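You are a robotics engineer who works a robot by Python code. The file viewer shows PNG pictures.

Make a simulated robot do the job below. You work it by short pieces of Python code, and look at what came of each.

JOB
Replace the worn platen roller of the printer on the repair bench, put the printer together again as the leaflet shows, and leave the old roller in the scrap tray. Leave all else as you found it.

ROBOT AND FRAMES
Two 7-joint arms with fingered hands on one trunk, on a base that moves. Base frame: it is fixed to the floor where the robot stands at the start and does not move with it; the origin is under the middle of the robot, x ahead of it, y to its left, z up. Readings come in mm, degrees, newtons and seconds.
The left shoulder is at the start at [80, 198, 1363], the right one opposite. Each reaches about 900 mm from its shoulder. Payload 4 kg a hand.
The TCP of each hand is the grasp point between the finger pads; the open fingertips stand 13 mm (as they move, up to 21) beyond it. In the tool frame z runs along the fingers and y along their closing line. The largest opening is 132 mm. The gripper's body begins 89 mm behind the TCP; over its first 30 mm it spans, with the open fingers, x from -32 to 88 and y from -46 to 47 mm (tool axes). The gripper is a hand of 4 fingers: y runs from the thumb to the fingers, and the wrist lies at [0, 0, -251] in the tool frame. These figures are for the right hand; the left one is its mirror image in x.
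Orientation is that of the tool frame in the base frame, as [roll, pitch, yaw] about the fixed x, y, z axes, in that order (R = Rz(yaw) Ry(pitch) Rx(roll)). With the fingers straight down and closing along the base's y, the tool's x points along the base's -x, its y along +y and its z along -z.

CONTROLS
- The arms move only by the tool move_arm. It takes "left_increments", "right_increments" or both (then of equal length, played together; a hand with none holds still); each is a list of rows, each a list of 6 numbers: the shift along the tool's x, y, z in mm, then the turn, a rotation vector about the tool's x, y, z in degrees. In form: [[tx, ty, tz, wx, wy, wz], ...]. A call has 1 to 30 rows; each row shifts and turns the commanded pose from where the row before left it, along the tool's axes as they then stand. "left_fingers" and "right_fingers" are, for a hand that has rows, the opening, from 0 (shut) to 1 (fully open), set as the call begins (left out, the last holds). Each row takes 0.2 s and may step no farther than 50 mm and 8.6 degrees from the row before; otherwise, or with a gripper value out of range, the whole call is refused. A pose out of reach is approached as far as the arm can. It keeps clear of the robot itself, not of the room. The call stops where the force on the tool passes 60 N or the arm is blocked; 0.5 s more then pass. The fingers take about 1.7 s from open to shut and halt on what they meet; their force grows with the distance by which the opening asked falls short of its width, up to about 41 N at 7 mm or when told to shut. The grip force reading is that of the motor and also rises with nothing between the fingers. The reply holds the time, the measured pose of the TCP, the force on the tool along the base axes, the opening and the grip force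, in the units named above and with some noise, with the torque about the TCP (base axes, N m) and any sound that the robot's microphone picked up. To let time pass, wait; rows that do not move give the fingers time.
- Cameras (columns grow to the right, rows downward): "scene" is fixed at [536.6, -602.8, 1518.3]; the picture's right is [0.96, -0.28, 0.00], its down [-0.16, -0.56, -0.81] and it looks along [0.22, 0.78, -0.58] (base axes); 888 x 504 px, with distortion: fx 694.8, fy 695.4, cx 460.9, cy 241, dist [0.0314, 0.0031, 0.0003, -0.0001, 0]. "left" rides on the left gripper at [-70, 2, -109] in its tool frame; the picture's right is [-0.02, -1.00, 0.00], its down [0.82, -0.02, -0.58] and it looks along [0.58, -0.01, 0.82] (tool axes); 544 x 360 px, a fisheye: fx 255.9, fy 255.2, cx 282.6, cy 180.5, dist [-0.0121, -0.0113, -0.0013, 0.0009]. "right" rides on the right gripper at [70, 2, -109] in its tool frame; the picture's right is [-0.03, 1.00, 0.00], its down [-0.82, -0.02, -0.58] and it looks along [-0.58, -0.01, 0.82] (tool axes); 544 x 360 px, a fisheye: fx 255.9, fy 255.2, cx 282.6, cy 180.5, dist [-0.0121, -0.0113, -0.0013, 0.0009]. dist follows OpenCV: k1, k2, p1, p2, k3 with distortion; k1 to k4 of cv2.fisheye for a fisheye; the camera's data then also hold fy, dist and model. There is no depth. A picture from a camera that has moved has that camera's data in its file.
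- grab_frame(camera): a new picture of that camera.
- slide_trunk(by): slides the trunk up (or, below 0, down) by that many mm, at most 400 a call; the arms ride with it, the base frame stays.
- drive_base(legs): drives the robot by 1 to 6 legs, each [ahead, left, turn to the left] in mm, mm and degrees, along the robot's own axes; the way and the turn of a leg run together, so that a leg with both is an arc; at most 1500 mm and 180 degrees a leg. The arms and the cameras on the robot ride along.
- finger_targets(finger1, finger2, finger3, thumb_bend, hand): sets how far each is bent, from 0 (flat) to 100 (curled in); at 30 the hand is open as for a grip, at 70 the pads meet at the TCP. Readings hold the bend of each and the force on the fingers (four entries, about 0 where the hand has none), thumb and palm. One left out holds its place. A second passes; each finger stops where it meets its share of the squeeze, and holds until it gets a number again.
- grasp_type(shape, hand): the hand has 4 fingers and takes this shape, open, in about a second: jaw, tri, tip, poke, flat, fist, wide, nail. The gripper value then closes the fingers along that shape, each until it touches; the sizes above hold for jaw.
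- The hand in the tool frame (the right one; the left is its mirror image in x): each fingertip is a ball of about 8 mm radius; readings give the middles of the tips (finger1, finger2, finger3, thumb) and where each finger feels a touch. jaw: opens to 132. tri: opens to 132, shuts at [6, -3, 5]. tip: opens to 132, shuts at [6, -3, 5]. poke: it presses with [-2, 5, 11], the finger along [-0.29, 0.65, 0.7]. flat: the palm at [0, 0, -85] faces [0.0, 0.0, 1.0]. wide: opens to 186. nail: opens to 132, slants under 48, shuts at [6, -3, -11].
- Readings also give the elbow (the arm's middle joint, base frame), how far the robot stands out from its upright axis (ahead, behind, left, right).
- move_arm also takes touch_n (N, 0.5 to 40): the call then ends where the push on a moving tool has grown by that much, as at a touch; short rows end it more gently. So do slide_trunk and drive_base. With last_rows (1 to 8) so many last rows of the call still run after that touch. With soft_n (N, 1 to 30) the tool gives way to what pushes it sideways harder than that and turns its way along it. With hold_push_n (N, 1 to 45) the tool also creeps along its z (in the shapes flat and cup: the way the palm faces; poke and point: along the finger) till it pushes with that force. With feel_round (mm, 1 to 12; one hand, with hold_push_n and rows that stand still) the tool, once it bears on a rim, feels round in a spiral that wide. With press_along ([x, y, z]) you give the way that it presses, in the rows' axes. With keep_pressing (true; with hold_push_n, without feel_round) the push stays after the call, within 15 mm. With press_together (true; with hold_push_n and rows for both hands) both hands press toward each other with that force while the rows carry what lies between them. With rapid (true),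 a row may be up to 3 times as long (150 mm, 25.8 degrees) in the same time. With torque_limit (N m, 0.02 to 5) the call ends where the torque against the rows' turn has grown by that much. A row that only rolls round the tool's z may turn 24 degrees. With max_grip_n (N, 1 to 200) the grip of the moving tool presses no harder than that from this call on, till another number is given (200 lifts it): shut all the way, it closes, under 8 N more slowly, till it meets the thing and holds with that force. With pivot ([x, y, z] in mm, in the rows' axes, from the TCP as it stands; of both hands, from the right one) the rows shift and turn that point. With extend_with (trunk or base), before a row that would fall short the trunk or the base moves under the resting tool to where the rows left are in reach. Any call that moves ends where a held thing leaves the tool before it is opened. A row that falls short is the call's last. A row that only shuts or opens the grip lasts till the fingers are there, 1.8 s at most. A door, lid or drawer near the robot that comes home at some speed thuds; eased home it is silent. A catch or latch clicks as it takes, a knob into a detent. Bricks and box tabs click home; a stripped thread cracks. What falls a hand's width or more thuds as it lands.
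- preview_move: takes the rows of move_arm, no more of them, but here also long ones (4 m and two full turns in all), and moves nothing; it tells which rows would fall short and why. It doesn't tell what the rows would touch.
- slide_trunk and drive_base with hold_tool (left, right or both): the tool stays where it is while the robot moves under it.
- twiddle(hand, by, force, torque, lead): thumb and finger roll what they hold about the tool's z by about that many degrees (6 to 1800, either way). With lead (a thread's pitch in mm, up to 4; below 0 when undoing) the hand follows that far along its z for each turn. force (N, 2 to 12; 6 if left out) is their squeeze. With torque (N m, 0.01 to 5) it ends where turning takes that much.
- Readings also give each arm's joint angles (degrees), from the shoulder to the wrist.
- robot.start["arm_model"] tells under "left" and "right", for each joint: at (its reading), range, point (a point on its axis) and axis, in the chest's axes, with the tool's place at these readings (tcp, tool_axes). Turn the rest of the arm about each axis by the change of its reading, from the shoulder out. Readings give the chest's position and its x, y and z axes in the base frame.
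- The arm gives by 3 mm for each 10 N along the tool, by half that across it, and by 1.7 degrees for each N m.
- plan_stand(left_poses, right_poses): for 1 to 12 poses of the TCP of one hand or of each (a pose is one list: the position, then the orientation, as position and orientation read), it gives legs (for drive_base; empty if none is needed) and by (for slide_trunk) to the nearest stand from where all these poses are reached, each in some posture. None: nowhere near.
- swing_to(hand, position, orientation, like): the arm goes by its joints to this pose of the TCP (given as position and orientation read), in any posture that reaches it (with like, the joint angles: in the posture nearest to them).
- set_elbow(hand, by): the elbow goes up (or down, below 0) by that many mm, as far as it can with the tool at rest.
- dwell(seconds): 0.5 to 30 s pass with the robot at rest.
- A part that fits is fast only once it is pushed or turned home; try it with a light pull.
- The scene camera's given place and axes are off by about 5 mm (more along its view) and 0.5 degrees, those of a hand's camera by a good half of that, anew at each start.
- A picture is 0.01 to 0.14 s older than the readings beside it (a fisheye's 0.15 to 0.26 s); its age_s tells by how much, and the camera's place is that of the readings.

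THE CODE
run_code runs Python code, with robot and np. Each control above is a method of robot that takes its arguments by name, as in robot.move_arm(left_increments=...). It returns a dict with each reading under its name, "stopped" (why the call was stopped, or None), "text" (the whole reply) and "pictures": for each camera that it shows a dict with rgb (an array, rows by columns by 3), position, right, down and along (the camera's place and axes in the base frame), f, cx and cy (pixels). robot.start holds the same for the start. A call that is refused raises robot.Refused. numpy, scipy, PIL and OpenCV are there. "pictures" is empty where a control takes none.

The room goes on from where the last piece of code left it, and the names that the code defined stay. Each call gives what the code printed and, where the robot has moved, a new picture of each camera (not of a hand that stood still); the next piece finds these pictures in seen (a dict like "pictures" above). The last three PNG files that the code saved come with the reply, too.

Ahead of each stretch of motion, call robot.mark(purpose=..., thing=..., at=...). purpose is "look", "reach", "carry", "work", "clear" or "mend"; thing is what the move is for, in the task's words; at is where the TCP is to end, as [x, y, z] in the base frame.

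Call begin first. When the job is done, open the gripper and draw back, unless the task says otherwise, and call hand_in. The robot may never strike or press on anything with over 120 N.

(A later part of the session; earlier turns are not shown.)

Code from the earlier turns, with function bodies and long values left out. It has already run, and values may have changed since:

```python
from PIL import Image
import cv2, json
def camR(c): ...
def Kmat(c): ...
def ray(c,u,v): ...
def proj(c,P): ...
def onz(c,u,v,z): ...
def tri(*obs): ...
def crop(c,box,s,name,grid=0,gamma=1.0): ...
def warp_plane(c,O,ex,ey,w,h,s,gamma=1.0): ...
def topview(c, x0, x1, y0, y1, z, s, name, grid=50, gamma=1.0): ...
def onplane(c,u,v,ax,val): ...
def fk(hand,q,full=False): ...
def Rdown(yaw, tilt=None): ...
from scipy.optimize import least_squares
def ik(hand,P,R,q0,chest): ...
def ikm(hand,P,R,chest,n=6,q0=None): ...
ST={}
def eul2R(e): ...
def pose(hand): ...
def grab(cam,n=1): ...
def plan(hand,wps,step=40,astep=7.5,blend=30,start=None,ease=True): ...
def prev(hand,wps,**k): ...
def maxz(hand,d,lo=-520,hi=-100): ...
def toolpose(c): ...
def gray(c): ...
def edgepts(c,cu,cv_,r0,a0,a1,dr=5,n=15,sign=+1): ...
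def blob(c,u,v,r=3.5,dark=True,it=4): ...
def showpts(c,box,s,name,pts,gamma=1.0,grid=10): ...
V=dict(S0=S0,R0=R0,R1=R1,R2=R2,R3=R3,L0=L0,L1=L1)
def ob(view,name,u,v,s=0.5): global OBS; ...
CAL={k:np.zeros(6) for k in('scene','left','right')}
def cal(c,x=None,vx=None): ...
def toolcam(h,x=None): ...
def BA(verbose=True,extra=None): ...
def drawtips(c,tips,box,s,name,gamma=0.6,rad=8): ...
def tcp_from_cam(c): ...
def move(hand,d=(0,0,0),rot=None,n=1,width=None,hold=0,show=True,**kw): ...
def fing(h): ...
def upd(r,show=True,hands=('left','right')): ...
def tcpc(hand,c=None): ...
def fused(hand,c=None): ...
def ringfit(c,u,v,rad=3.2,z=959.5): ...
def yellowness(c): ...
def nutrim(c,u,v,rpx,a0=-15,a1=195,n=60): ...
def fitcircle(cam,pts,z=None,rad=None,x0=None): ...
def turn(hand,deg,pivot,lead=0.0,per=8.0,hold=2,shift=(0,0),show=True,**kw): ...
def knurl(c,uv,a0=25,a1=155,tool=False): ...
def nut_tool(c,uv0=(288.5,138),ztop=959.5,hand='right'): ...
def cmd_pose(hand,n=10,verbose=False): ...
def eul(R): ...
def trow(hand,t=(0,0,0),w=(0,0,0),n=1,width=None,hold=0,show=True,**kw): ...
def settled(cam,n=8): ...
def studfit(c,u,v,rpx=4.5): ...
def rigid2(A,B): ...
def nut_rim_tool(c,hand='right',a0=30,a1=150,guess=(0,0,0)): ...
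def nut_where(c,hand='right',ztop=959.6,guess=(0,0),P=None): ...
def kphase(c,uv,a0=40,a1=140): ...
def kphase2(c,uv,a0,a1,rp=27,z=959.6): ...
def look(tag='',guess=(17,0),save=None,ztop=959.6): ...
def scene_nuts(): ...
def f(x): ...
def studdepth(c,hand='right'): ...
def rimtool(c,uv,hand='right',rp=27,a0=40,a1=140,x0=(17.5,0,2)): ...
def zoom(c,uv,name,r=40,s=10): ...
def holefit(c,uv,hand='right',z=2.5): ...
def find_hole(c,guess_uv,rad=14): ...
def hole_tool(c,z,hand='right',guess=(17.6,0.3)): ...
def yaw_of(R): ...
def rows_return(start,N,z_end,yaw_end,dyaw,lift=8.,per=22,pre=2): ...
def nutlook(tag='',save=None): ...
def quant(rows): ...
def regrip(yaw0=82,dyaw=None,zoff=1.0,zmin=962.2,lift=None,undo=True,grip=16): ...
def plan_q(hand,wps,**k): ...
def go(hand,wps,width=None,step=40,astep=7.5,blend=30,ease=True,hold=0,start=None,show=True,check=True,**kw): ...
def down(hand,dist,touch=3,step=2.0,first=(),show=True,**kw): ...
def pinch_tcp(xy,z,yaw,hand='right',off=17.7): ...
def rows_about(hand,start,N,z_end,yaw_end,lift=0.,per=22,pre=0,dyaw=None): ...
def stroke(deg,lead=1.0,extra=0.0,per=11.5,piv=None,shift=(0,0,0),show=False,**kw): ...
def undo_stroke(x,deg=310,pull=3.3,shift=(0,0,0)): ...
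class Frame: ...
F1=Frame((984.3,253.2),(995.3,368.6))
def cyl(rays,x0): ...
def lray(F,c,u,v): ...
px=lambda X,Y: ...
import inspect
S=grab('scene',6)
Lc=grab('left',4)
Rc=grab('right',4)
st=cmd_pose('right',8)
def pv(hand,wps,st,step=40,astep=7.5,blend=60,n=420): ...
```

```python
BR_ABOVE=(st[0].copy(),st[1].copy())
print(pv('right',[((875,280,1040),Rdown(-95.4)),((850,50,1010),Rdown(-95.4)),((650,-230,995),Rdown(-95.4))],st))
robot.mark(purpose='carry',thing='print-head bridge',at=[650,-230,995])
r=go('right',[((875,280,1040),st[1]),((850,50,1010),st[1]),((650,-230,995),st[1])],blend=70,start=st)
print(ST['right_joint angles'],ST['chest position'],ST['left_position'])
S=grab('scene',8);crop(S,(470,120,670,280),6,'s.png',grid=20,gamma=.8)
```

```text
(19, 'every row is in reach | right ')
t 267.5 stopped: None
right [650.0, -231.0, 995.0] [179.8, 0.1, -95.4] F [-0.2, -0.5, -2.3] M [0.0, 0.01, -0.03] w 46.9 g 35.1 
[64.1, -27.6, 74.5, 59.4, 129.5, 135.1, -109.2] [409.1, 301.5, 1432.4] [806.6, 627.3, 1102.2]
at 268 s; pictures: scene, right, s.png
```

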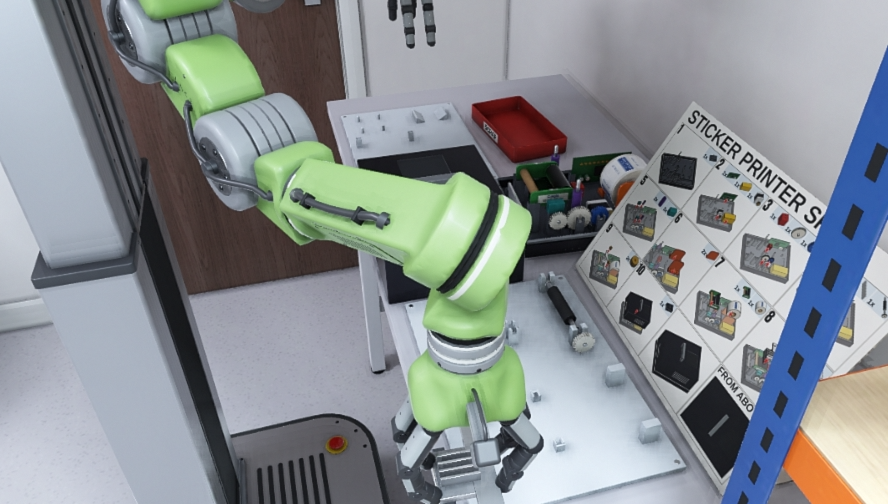

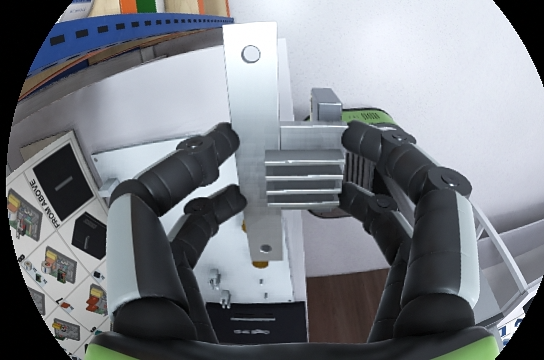

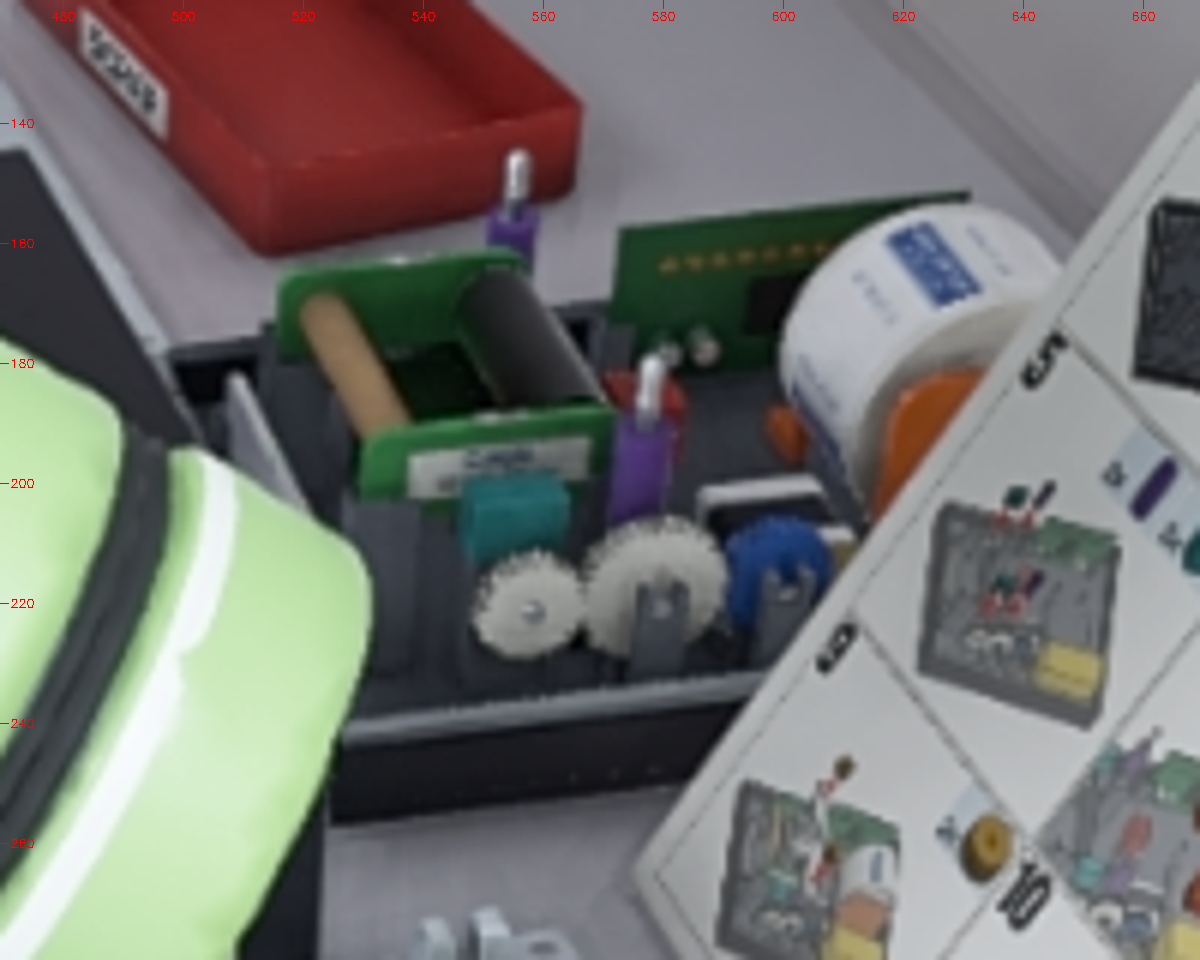

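```python
sl=cmd_pose('left',8);print(sl[0],yaw_of(sl[1]))
YP=-5.45
T=F1.w([-38,0,1000]);print(T)
print(pv('left',[(T,Rdown(174.55)),(F1.w([-38,-58,925]),Rdown(174.55))],sl))
print(pv('left',[((880,480,1070),Rdown(87)),(T,Rdown(YP)),(F1.w([-38,-58,925]),Rdown(YP))],sl))
print(CAL); print(V.keys())
```

```text
[ 806.   629.1 1101.7] 179.97351566939037
[ 952.   314.5 1000. ]
(14, 'every row is in reach | left ')
(30, 'every row is in reach | left ')
{'scene': array([ 3.4, -8.1, -6.1, -0.3,  0.2,  0.4]), 'left': array([ 1.4,  1.6,  4.1,  0.2,  0. , -0.1]), 'right': array([-3.1, -1.8,  4.2,  0.4,  0. , -0.3])}
dict_keys(['S0', 'R0', 'R1', 'R2', 'R3', 'L0', 'L1', 'R4', 'R5', 'L2', 'R6', 'R7', 'R8', 'S2', 'R9', 'R10', 'R11', 'R13', 'S5', 'R17', 'S6', 'R18', 'S7', 'R19', 'R20', 'R21', 'R22', 'R23', 'S8', 'R24', 'R25', 'R26', 'R27', 'R28', 'S9'])
at 268 s; pictures: scene
```

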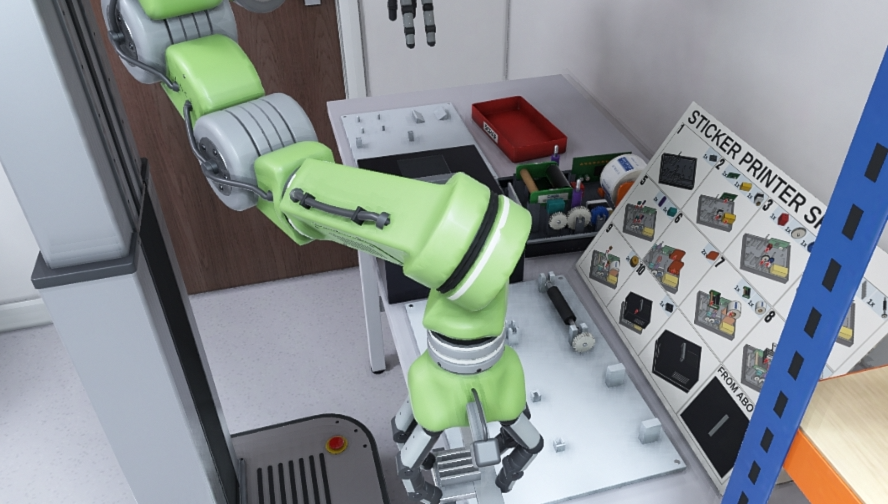

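```python
print(robot.start['arm_model']['left'])
for k in ST:
    if 'allow' in k: print(k,ST[k])
for yw in (84.55,264.55,200,220):
    print(yw,pv('left',[(T,Rdown(174.55)),(F1.w([-38,0,950]),Rdown(yw))],sl,n=300))
```

```text
{'at': [21.97, -38.59, 95.15, 60.54, 70.36, -159.83, 138.38], 'range': [[-107.0, 107.0], [-66.0, 124.0], [-26.0, 95.0], [2.0, 147.0], [-164.0, 164.0], [-164.0, 164.0], [-172.0, 172.0]], 'point': [[78.2, 196.9, 100.4], [78.3, 196.9, 0.3], [-18.7, 157.8, -131.1], [129.8, 217.7, -193.4], [225.6, 256.3, -180.8], [396.8, 325.4, -86.1], [396.9, 325.5, -156.1]], 'axis': [[-0.0012, -0.0005, 1.0], [0.3742, -0.9274, 0.0], [0.3742, -0.9274, 0.0], [0.3742, -0.9274, 0.0], [-0.825, -0.3329, -0.4566], [-0.6491, -0.5758, 0.4971], [-0.0027, -0.0022, 1.0]], 'slides': [False, False, False, False, False, False, False], 'tcp': [397.4, 326.0, -337.4], 'tool_axes': [[-1.0, 0.0007, -0.0027], [0.0007, 1.0, 0.0022], [0.0027, 0.0022, -1.0]]}
right joints allow a turn about the tool's z of [300.0, -70.0]
84.55 (23, 'every row is in reach | left ')
264.55 (23, 'left hand would fall short: row 15, 16, 17, 18, 19, 20, 21, 22 (row 15: joint 4, 7 at its end (1 is at the shoulder); short by 3.0 mm and 5.0 degrees; another posture of the arm reaches the last pose; with extend_with the robot looks for a place from which the rows are in reach) | left ')
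200 (15, 'every row is in reach | left ')
220 (18, 'left hand would fall short: row 16, 17 (row 16: joint 4, 7 at its end (1 is at the shoulder); short by 3.0 mm and 4.0 degrees; another posture of the arm reaches the last pose; with extend_with the robot looks for a place from which the rows are in reach) | left ')
at 268 s; pictures: scene
```

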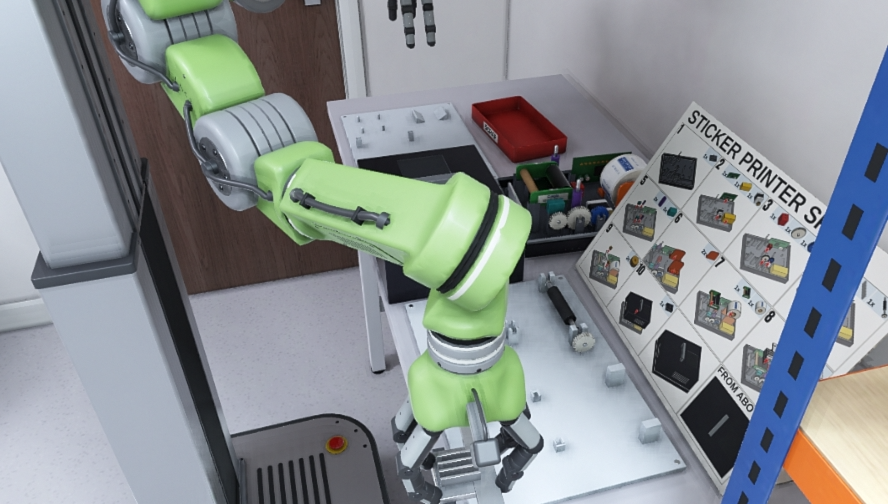

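```python
T=F1.w([-38,0,995])
robot.mark(purpose='reach',thing='ribbon cassette',at=F1.w([-38,0,938]).round().tolist())
wps=[((885,465,1075),Rdown(87)),(T,Rdown(YP))]
print(pv('left',wps,sl,astep=8.2,blend=100))
r=go('left',wps,width=112,astep=8.2,blend=100,start=sl)
V['L3']=settled('left',8);V['S10']=grab('scene',8)
print(ST['left_joint angles'],ST['left_fingertips'],ST['chest position'])
crop(V['L3'],(120,0,440,260),4,'l.png',grid=20,gamma=.7)
```

```text
(25, 'every row is in reach | left ')
t 273.7 stopped: None
left [952.5, 314.0, 994.5] [-179.8, -0.3, -5.5] F [-0.5, 0.0, 0.1] M [0.01, 0.02, -0.01] w 110.3 g 0.1 
[-21.8, 11.8, 44.2, 48.7, 48.1, -131.9, -25.4] [[-17.9, 63.7, 5.2], [17.6, 63.6, 4.6], [17.6, -64.2, 5.1], [-17.2, -64.4, 5.2]] [409.8, 299.7, 1432.6]
at 274 s; pictures: scene, left, l.png
```

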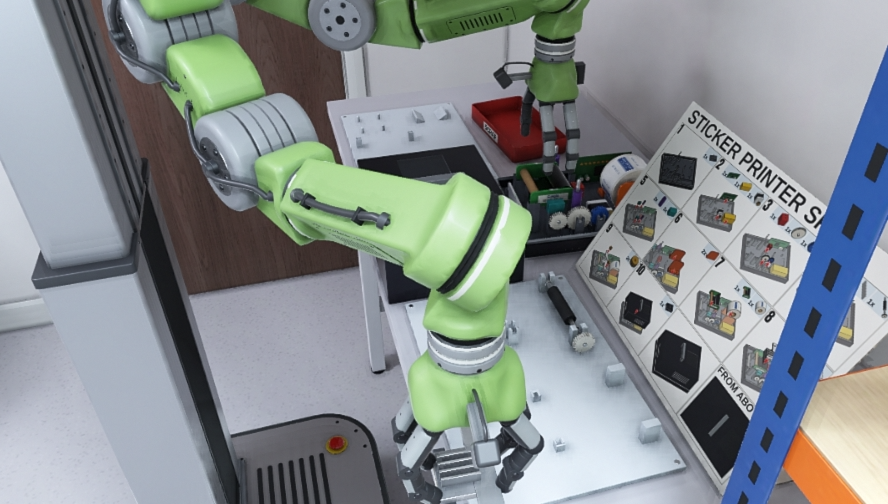

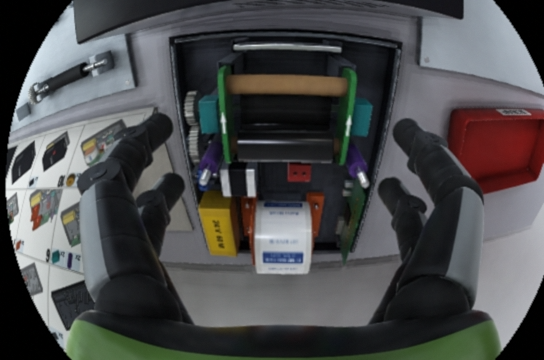

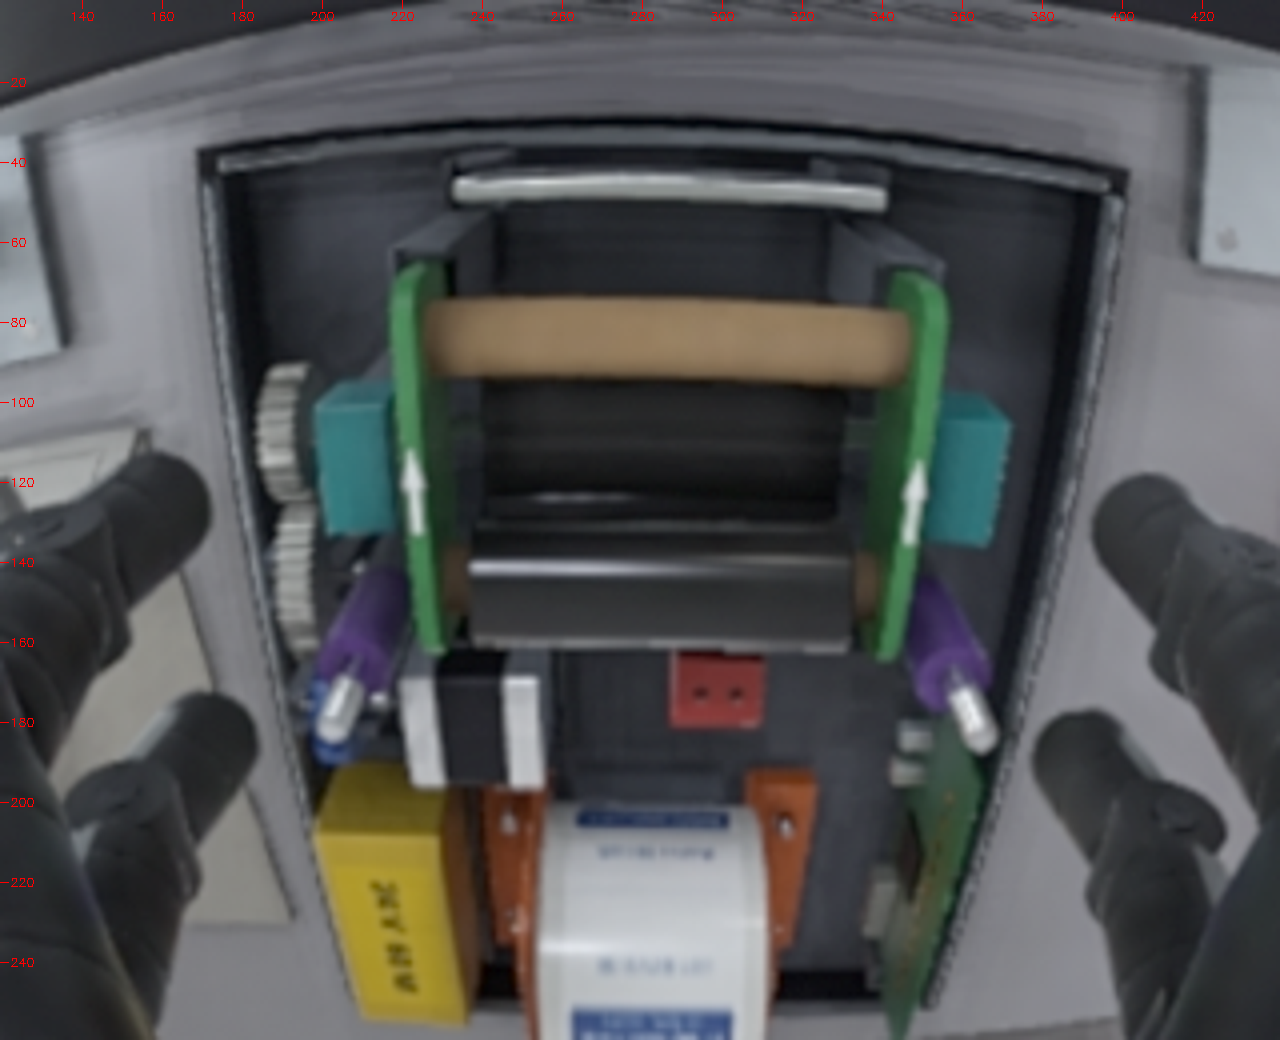

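```python
def overlay(c,segs,box,s,name,gamma=0.7,pts=(),grid=20):
    x0,y0,x1,y1=box
    a=np.array(Image.fromarray((255*(c['rgb']/255.)**gamma).astype(np.uint8)).crop(box).resize((int((x1-x0)*s),int((y1-y0)*s)),Image.BICUBIC))
    for sg in segs:
        sg=np.array(sg,float);P=np.concatenate([np.linspace(sg[i],sg[i+1],8) for i in range(len(sg)-1)])
        uv=(proj(c,P)-[x0-.5,y0-.5])*s
        cv2.polylines(a,[np.round(uv*16).astype(np.int32)],False,(255,255,0),1,cv2.LINE_AA,4)
    for p in pts:
        u,v=(proj(c,p)[0]-[x0-.5,y0-.5])*s; cv2.drawMarker(a,(int(u),int(v)),(255,0,0),cv2.MARKER_CROSS,9,1)
    if grid:
        for x in range((x0//grid+1)*grid,x1,grid):
            X=int((x-x0+.5)*s); cv2.line(a,(X,0),(X,8),(255,0,0),1); cv2.putText(a,str(x),(X-12,20),0,0.4,(255,0,0),1)
        for y in range((y0//grid+1)*grid,y1,grid):
            Y=int((y-y0+.5)*s); cv2.line(a,(0,Y),(8,Y),(255,0,0),1); cv2.putText(a,str(y),(10,Y+4),0,0.4,(255,0,0),1)
    if name: Image.fromarray(a).save(name)
    return a
def rect(F,u0,u1,v0,v1,z): return [F.w([u0,v0,z]),F.w([u1,v0,z]),F.w([u1,v1,z]),F.w([u0,v1,z]),F.w([u0,v0,z])]
def circ(F,u,v,z,r): return [F.w([u+r*np.cos(t),v+r*np.sin(t),z]) for t in np.linspace(0,2*np.pi,17)]
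c=cal(V['L3'])
segs=[rect(F1,-49.2,-22.6,s*51,s*64.7,924.7) for s in(-1,1)]+[rect(F1,-70,0,s*41.5,s*46.5,937.3) for s in(-1,1)]+[circ(F1,0,s*58,959.1,3) for s in(-1,1)]+[circ(F1,0,s*58,942,7) for s in(-1,1)]
overlay(c,segs,(170,40,400,210),6,'l.png')
drawtips(V['L3'],ST['left_fingertips'],(110,90,460,230),4,'l2.png')
print(V['L3']['left_tcp'],tcp_from_cam(V['L3']),cmd_pose('left')[0])
```

```text
Traceback (most recent call last):
  File "code89", line 24, in <module>
    print(V['L3']['left_tcp'],tcp_from_cam(V['L3']),cmd_pose('left')[0])
          ~~~~~~~^^^^^^^^^^^^
KeyError: 'left_tcp'
at 274 s; pictures: l.png, l2.png
```

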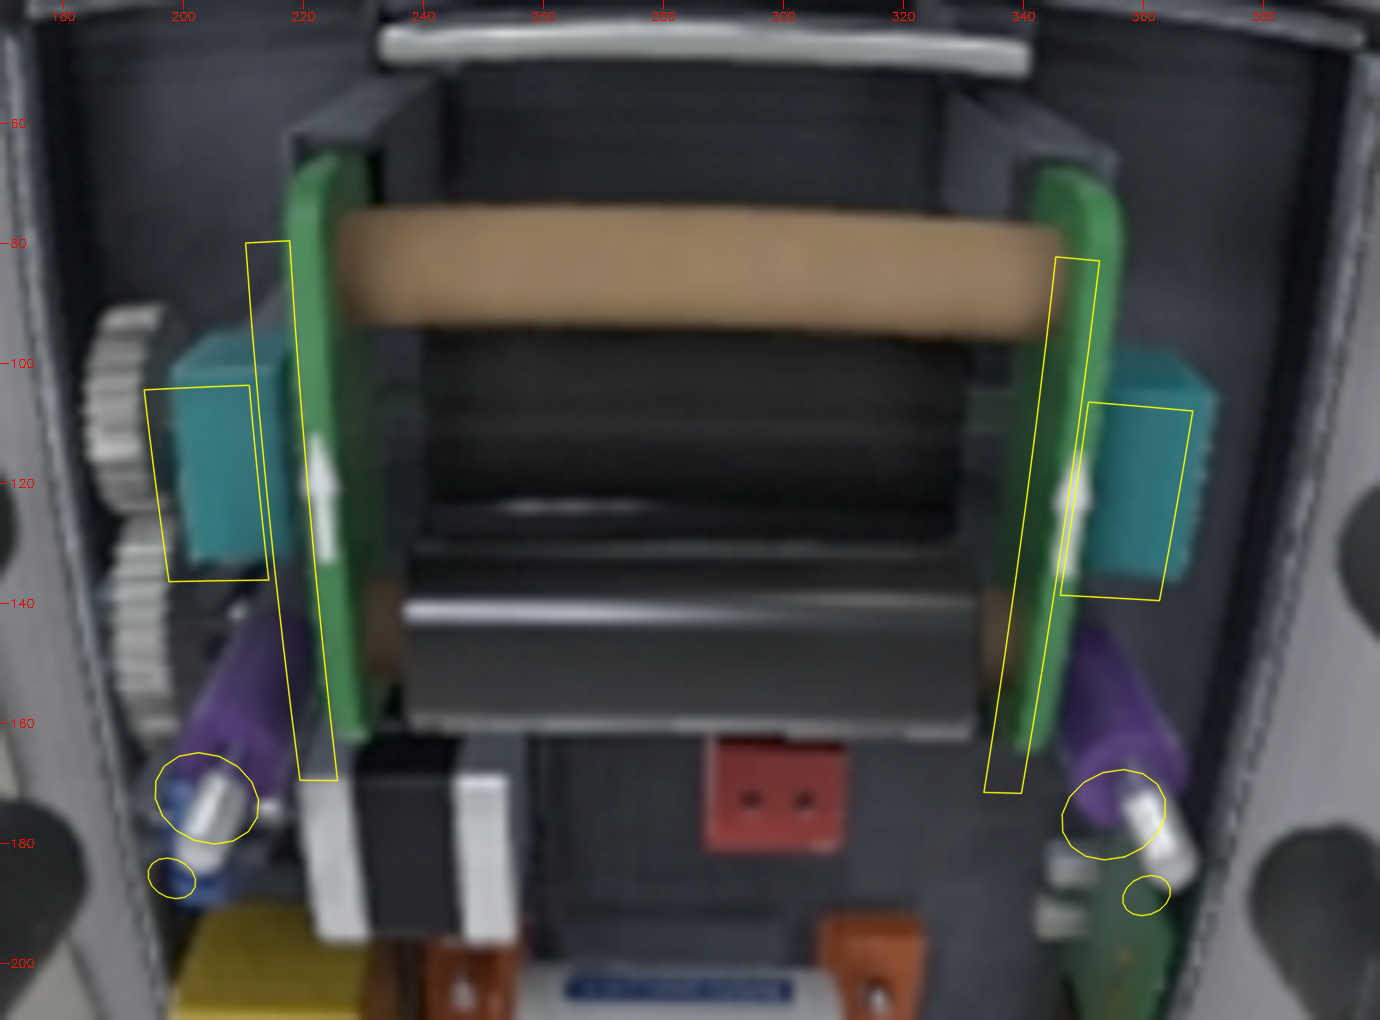

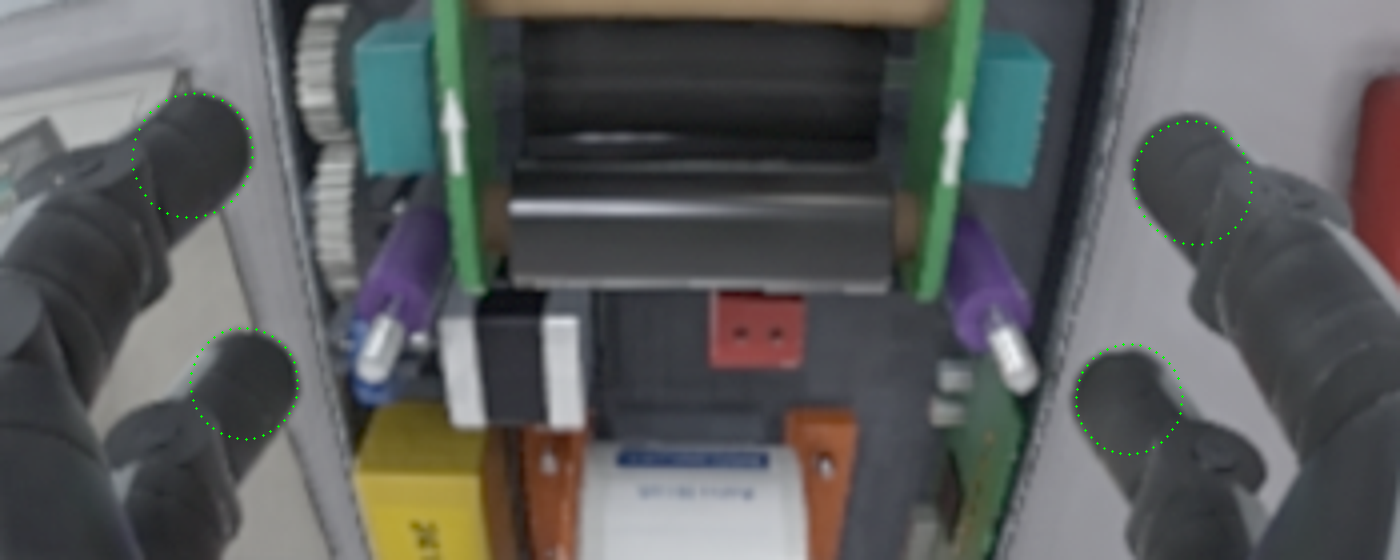

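```python
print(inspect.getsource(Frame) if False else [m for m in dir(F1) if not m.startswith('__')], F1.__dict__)
print(tcp_from_cam(V['L3'])[0],cmd_pose('left')[0])
obs=[((0,-58,959.1),(203,181.5)),((0,58,959.1),(365,184.5)),((-49.2,-64.7,924.7),(198.5,101.5)),((-22.6,-64.7,924.7),(201.5,133.3)),((-49.2,64.7,924.7),(372,106)),((-22.6,64.7,924.7),(367,136.3))]
def fitF(c,obs,x0=(989.8,310.9,-5.45,0),fixz=False):
    def f(x):
        a=np.radians(x[2]);Rz=np.array([[np.cos(a),-np.sin(a),0],[np.sin(a),np.cos(a),0],[0,0,1]])
        P=np.array([Rz@np.array(p,float)+[x[0],x[1],x[3]] for p,_ in obs])
        return np.r_[(proj(c,P)-np.array([q for _,q in obs])).ravel(),(x[3]-x0[3])*(100 if fixz else 0.2)]
    s=least_squares(f,x0);return s.x,s.fun
x,res=fitF(cal(V['L3']),obs);print(x.round(2),res.round(1))
a=np.hstack([np.array(Image.fromarray(V[k]['rgb']).crop((540,190,620,260)).resize((640,560),Image.BICUBIC)) for k in('S9','S10')]);Image.fromarray(a).save('s.png')
g=lambda k:V[k]['f32'][205:250,545:615].mean(2)
print(cv2.phaseCorrelate(g('S9'),g('S10')))
```

```text
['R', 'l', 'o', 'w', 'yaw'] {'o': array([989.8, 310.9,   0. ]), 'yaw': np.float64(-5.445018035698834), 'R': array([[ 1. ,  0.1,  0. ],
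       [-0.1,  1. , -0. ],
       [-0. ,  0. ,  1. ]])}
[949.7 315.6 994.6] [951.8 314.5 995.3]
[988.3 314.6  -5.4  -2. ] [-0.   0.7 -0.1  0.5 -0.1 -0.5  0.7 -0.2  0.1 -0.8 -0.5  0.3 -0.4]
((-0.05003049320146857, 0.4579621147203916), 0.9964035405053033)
at 274 s; pictures: scene, s.png
```

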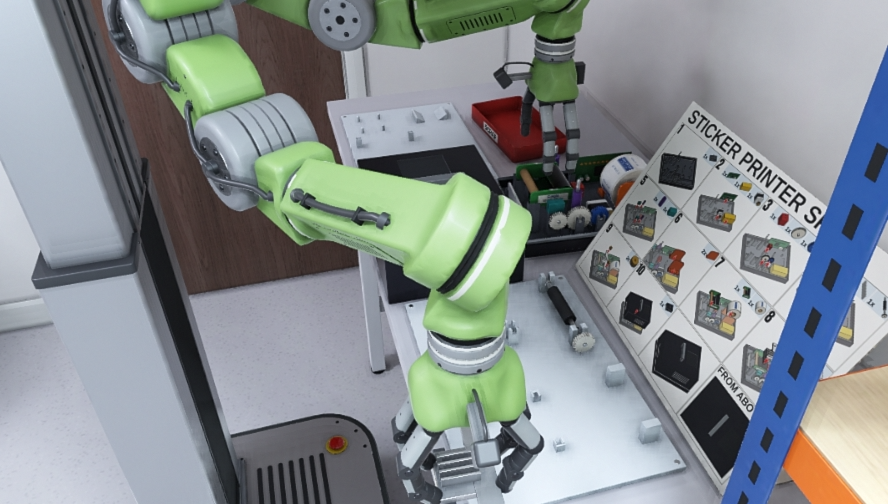

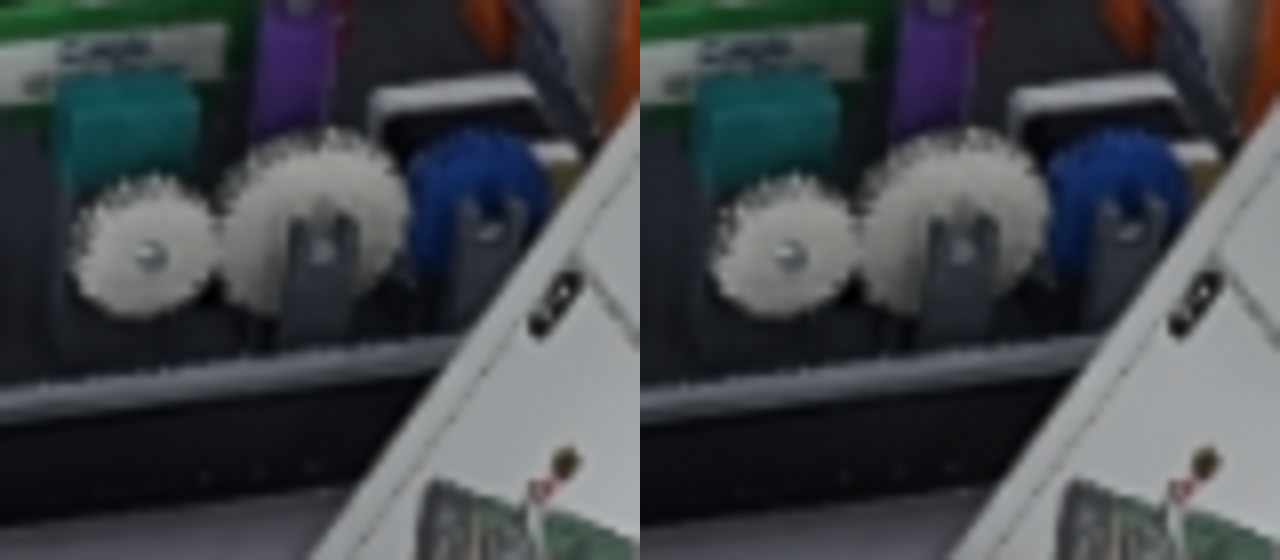

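```python
def camc(c,cp=None):
    """hand camera placed by the commanded pose"""
    cp=cp or c['cp'];tc=toolcam(c['cam']);d=dict(c);P,R=cp
    d['position']=P+R@tc['position'];d['right'],d['down'],d['along']=(R@camR(tc)).T
    return d
def look(key,cam='left',n=8):
    c=settled(cam,n);c['cp']=cmd_pose(cam,8);V[key]=c;return camc(c)
V['L3']['cp']=cmd_pose('left',10);c=camc(V['L3'])
x,res=fitF(c,obs);print(x.round(2),res.round(1))
import copy
def mkF(x):
    F=copy.deepcopy(F1);a=np.radians(x[2]);F.o=np.array([x[0],x[1],x[3]]);F.yaw=x[2];F.R=np.array([[np.cos(a),-np.sin(a),0],[np.sin(a),np.cos(a),0],[0,0,1]]);return F
FL=mkF(x);print(FL.w([0,0,900]),FL.l(FL.w([1,2,900])))
for nm,(u,v),z in [('R plate rear',(228,162.5),937.3),('L plate rear',(340.5,164),937.3),('R arrow tail',(223.7,133),937.3),('R arrow tip',(222,111.5),937.3),('L arrow tail',(347,135),937.3),('L arrow tip',(349.5,114),937.3),('R front',(223,65.5),925),('L front',(350,68),925),('R outer',(218.7,110),937.3),('L outer',(353,112),937.3),('spool',(285,83),924.3),('tear L',(233,46.5),912),('tear R',(341,49),912)]:
    print(nm,FL.l(onz(c,u,v,z+FL.o[2])).round(1))
```

```text
[990.2 313.2  -5.2  -1.3] [-0.1  0.6 -0.2  0.6 -0.1 -0.4  0.8 -0.2  0.1 -0.9 -0.4  0.3 -0.3]
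[990.2 313.2 898.7] [  1.   2. 900.]
R plate rear [ -3.3 -43.1 937.3]
L plate rear [ -3.9  43.2 937.3]
R arrow tail [-28.2 -44.1 937.3]
R arrow tip [-44.7 -44.  937.3]
L arrow tail [-28.7  44.7 937.3]
L arrow tip [-45.   44.3 937.3]
R front [-75.3 -44.1 925. ]
L front [-75.9  44.1 925. ]
R outer [-45.9 -46.2 937.3]
L outer [-46.7  46.6 937.3]
spool [-61.8  -0.9 924.3]
tear L [-87.7 -39.1 912. ]
tear R [-87.9  39.4 912. ]
at 274 s; pictures: scene
```

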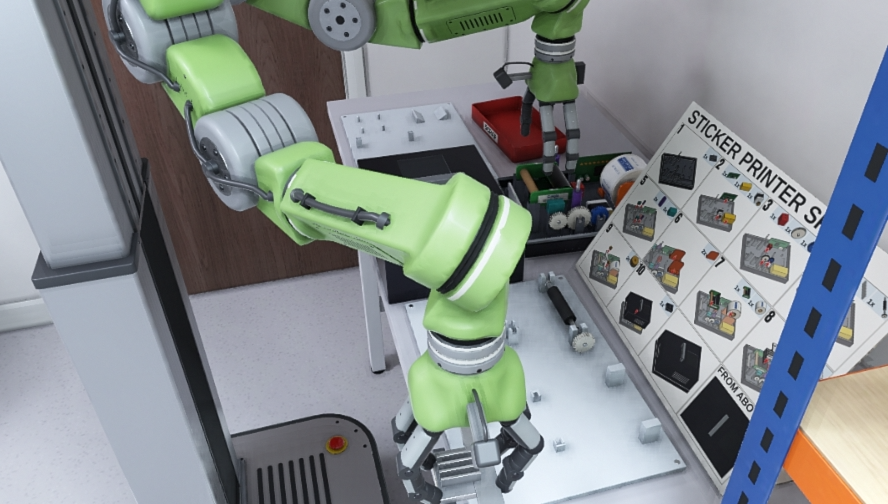

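```python
YL=-5.3
G=FL.w([-38,0.2,938.3])
r=go('left',[(FL.w([-38,0.2,975]),Rdown(YL)),(G,Rdown(YL))],step=14,blend=10,hold=1)
c=look('L4');V['S11']=grab('scene',8)
print(c['cp'][0],G,ST['left_fingertips'],ST['left_finger forces'])
segs=[rect(FL,-49.2,-22.6,s*51,s*64.7,924.7) for s in(-1,1)]+[rect(FL,-66,-4,s*41.5,s*46.5,937.3) for s in(-1,1)]+[circ(FL,0,s*58,959.1,3) for s in(-1,1)]
overlay(c,segs,(110,20,460,290),4,'l.png')
crop(V['S11'],(500,130,620,240),8,'s.png',grid=20,gamma=.8)
```

```text
t 275.4 stopped: None
left [951.7, 316.3, 937.2] [-179.8, -0.3, -5.5] F [0.5, 0.3, 0.2] M [-0.02, -0.01, 0.01] w 110.3 g 0.1 
[952.5 316.9 936.9] [952.4 316.9 937. ] [[-17.9, 63.7, 5.2], [17.6, 63.6, 4.6], [17.6, -64.2, 5.1], [-17.2, -64.4, 5.2]] [0.0, 0.1, 0.0, 0.1, 0.1, 0.1]
at 275 s; pictures: scene, left, l.png, s.png
```

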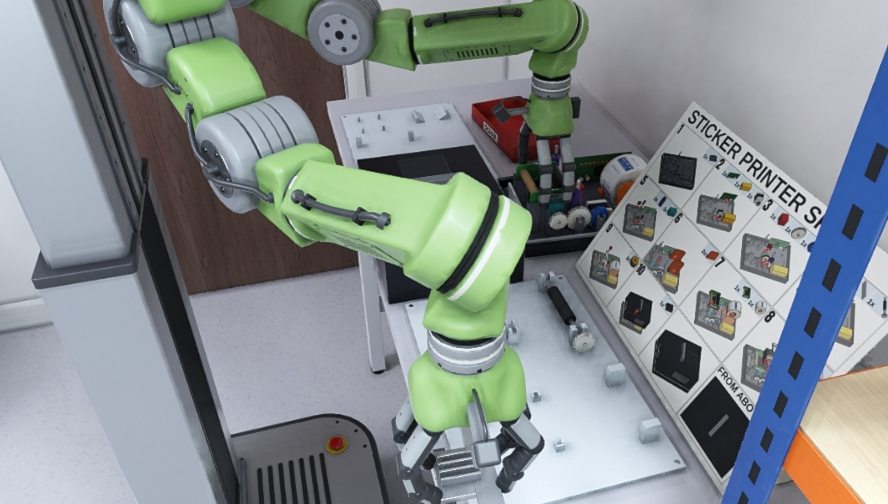

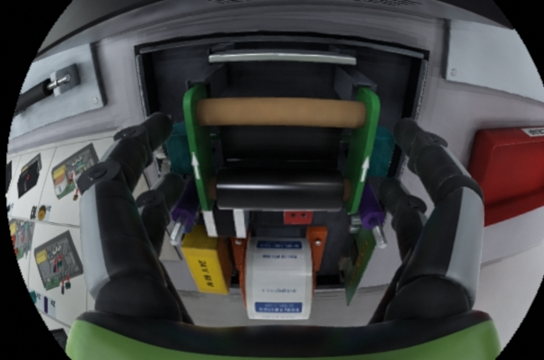

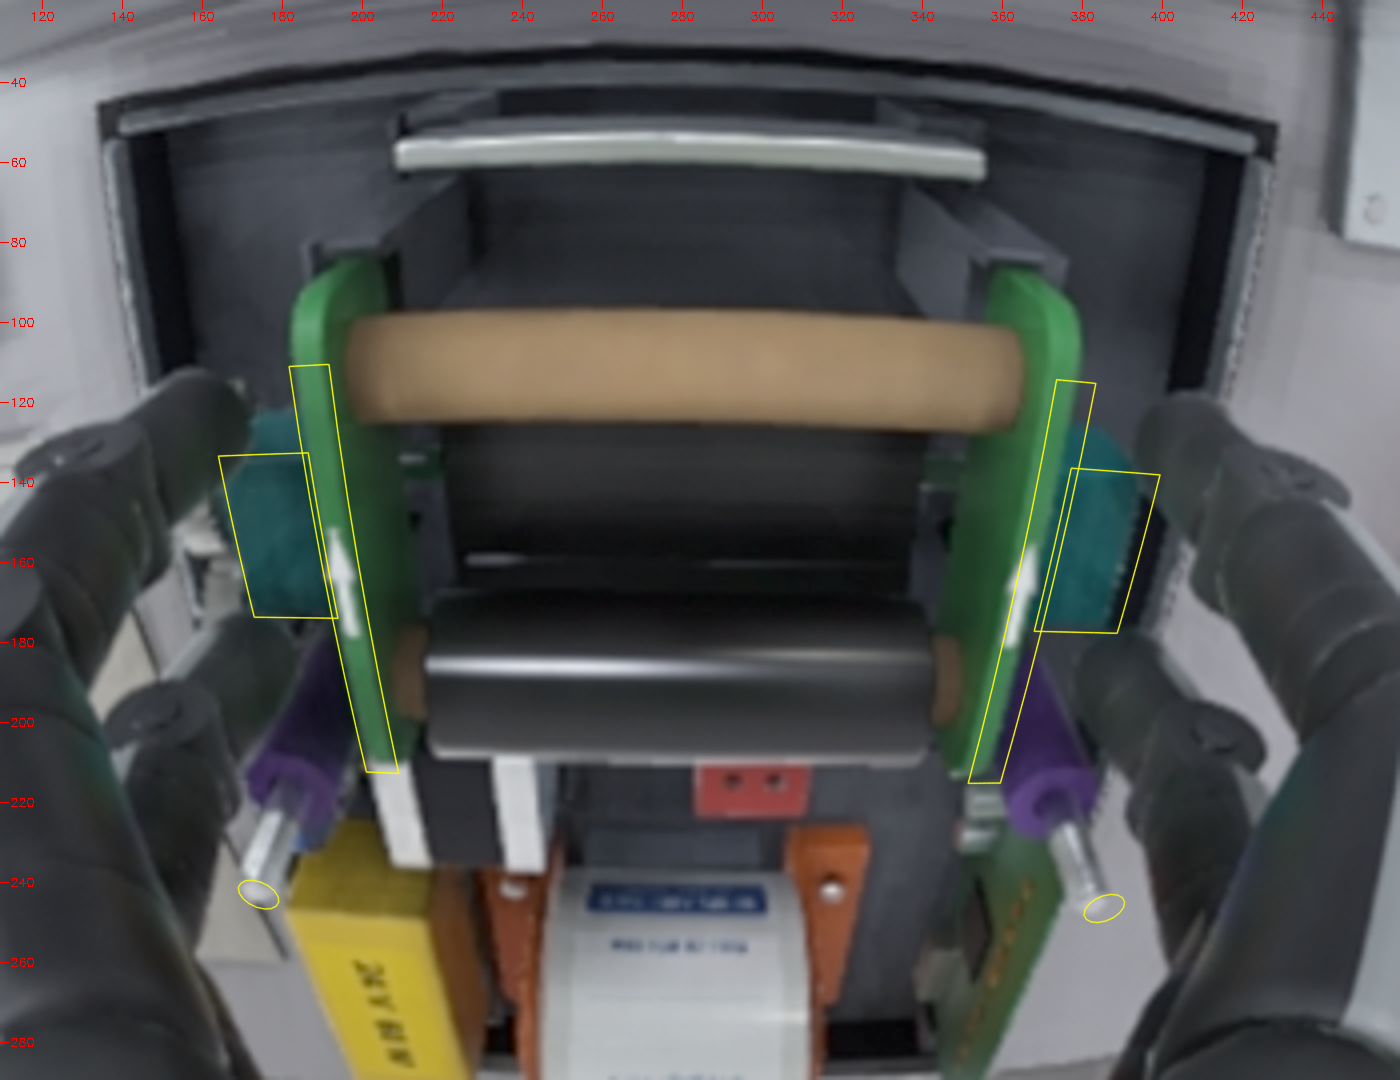

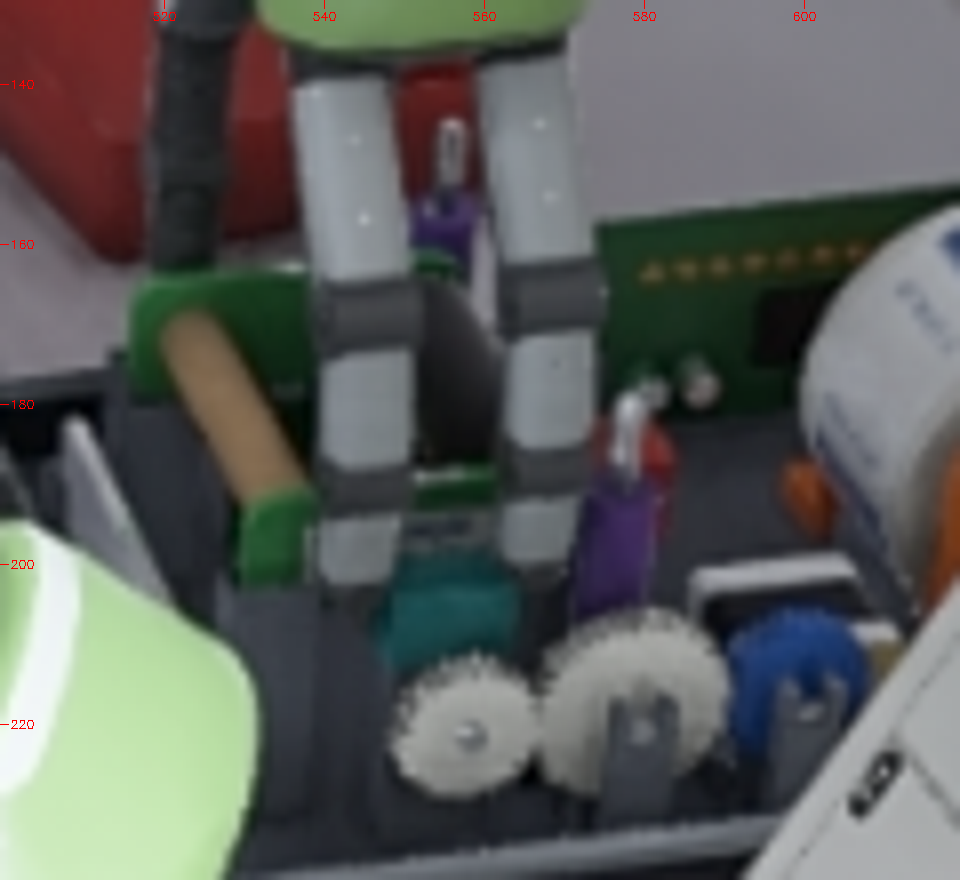

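```python
c3=camc(V['L3']);c4=camc(V['L4'])
def whitec(c,box,thr=150):
    x0,y0,x1,y1=box;f=c['f32'][y0:y1,x0:x1];w=np.clip(f[...,2]-np.percentile(f[...,2],60)-15,0,None)*(f[...,0]>70)
    Y,X=np.mgrid[y0:y1,x0:x1];return (w*X).sum()/w.sum(),(w*Y).sum()/w.sum()
A3=[whitec(c3,(217,108,229,136)),whitec(c3,(342,110,354,138))];A4=[whitec(c4,(189,148,202,182)),whitec(c4,(358,152,371,184))]
print(A3,A4)
for a,b in zip(A3,A4):
    P,e=tri((c3,*a),(c4,*b));print(FL.l(P).round(1),e)
for a,b in [((203,181.5),(174.5,241)),((365,184.5),(383,245)),((201.5,133.3),(174,173)),((367,136.3),(386,176.5))]:
    P,e=tri((c3,*a),(c4,*b));print(FL.l(P).round(1),e)
# arrow spacing as a scale
for c,A in((c3,A3),(c4,A4)):
    for z in (934,936,938):
        p=[FL.l(onz(c,*a,z+FL.o[2])) for a in A];print(z,p[0].round(1),p[1].round(1),round(p[1][1]-p[0][1],1))
print(tcp_from_cam(V['L4'])[0])
```

```text
[(np.float64(223.0220445736434), np.float64(122.50847868217055)), (np.float64(348.02948596657205), np.float64(125.10203800063071))] [(np.float64(195.1481438304791), np.float64(165.39351140217133)), (np.float64(364.5063404794403), np.float64(168.4939946919353))]
[-36.6 -43.8 937.7] [0.1, 0.1]
[-34.9  44.5 934.2] [0.9, 0.9]
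[  1.4 -58.9 956.4] [0.0, 0.0]
[  2.1  58.8 955.9] [0.7, 0.7]
[-19.8 -67.  919.4] [0.4, 0.4]
[-19.3  67.  917.9] [0.8, 0.8]
934 [-35.  -44.7 934. ] [-35.2  45.3 934. ] 90.0
936 [-35.8 -44.2 936. ] [-36.   44.7 936. ] 88.9
938 [-36.7 -43.7 938. ] [-36.8  44.2 938. ] 87.9
934 [-34.3 -45.4 934. ] [-34.4  43.8 934. ] 89.2
936 [-35.6 -44.6 936. ] [-35.6  43.  936. ] 87.6
938 [-36.8 -43.8 938. ] [-36.8  42.2 938. ] 86.0
[950.  317.3 937.2]
at 275 s; pictures: none, as the robot has not moved
```

```python
r=upd(robot.move_arm(left_increments=[[0,0.5,1.2,0,0,0],[0,0.3,0.8,0,0,0]]+[[0]*6]*5,left_fingers=0.0,max_grip_n=24),True,('left',))
c=look('L5');print(c['cp'][0],ST['left_fingertips'],ST['left_finger forces'],ST.get('left_touch'))
CAS_HOME=c['cp']
overlay(c,[],(110,20,460,290),4,'l.png')
```

```text
t 277.3 stopped: None
left [953.3, 312.9, 937.6] [179.9, -0.5, -5.4] F [1.1, -1.3, 7.0] M [-0.12, -0.09, -0.04] w 94.2 g 24.1 [0.33, -0.43, 4.96]
  > heard: pop, pop
[952.4 316.2 935. ] [[-18.9, 48.1, 4.7], [18.0, 57.4, 5.2], [18.2, -59.5, 4.9], [-18.1, -53.0, 5.6]] [20.4, 21.2, 21.2, 0.0, 19.1, 0.0] [[-18.2, 43.7, 5.8], [14.0, 59.4, 12.8], [13.7, -63.0, 12.3], [-18.0, -47.8, 6.3]]
at 277 s; pictures: scene, left, l.png
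```

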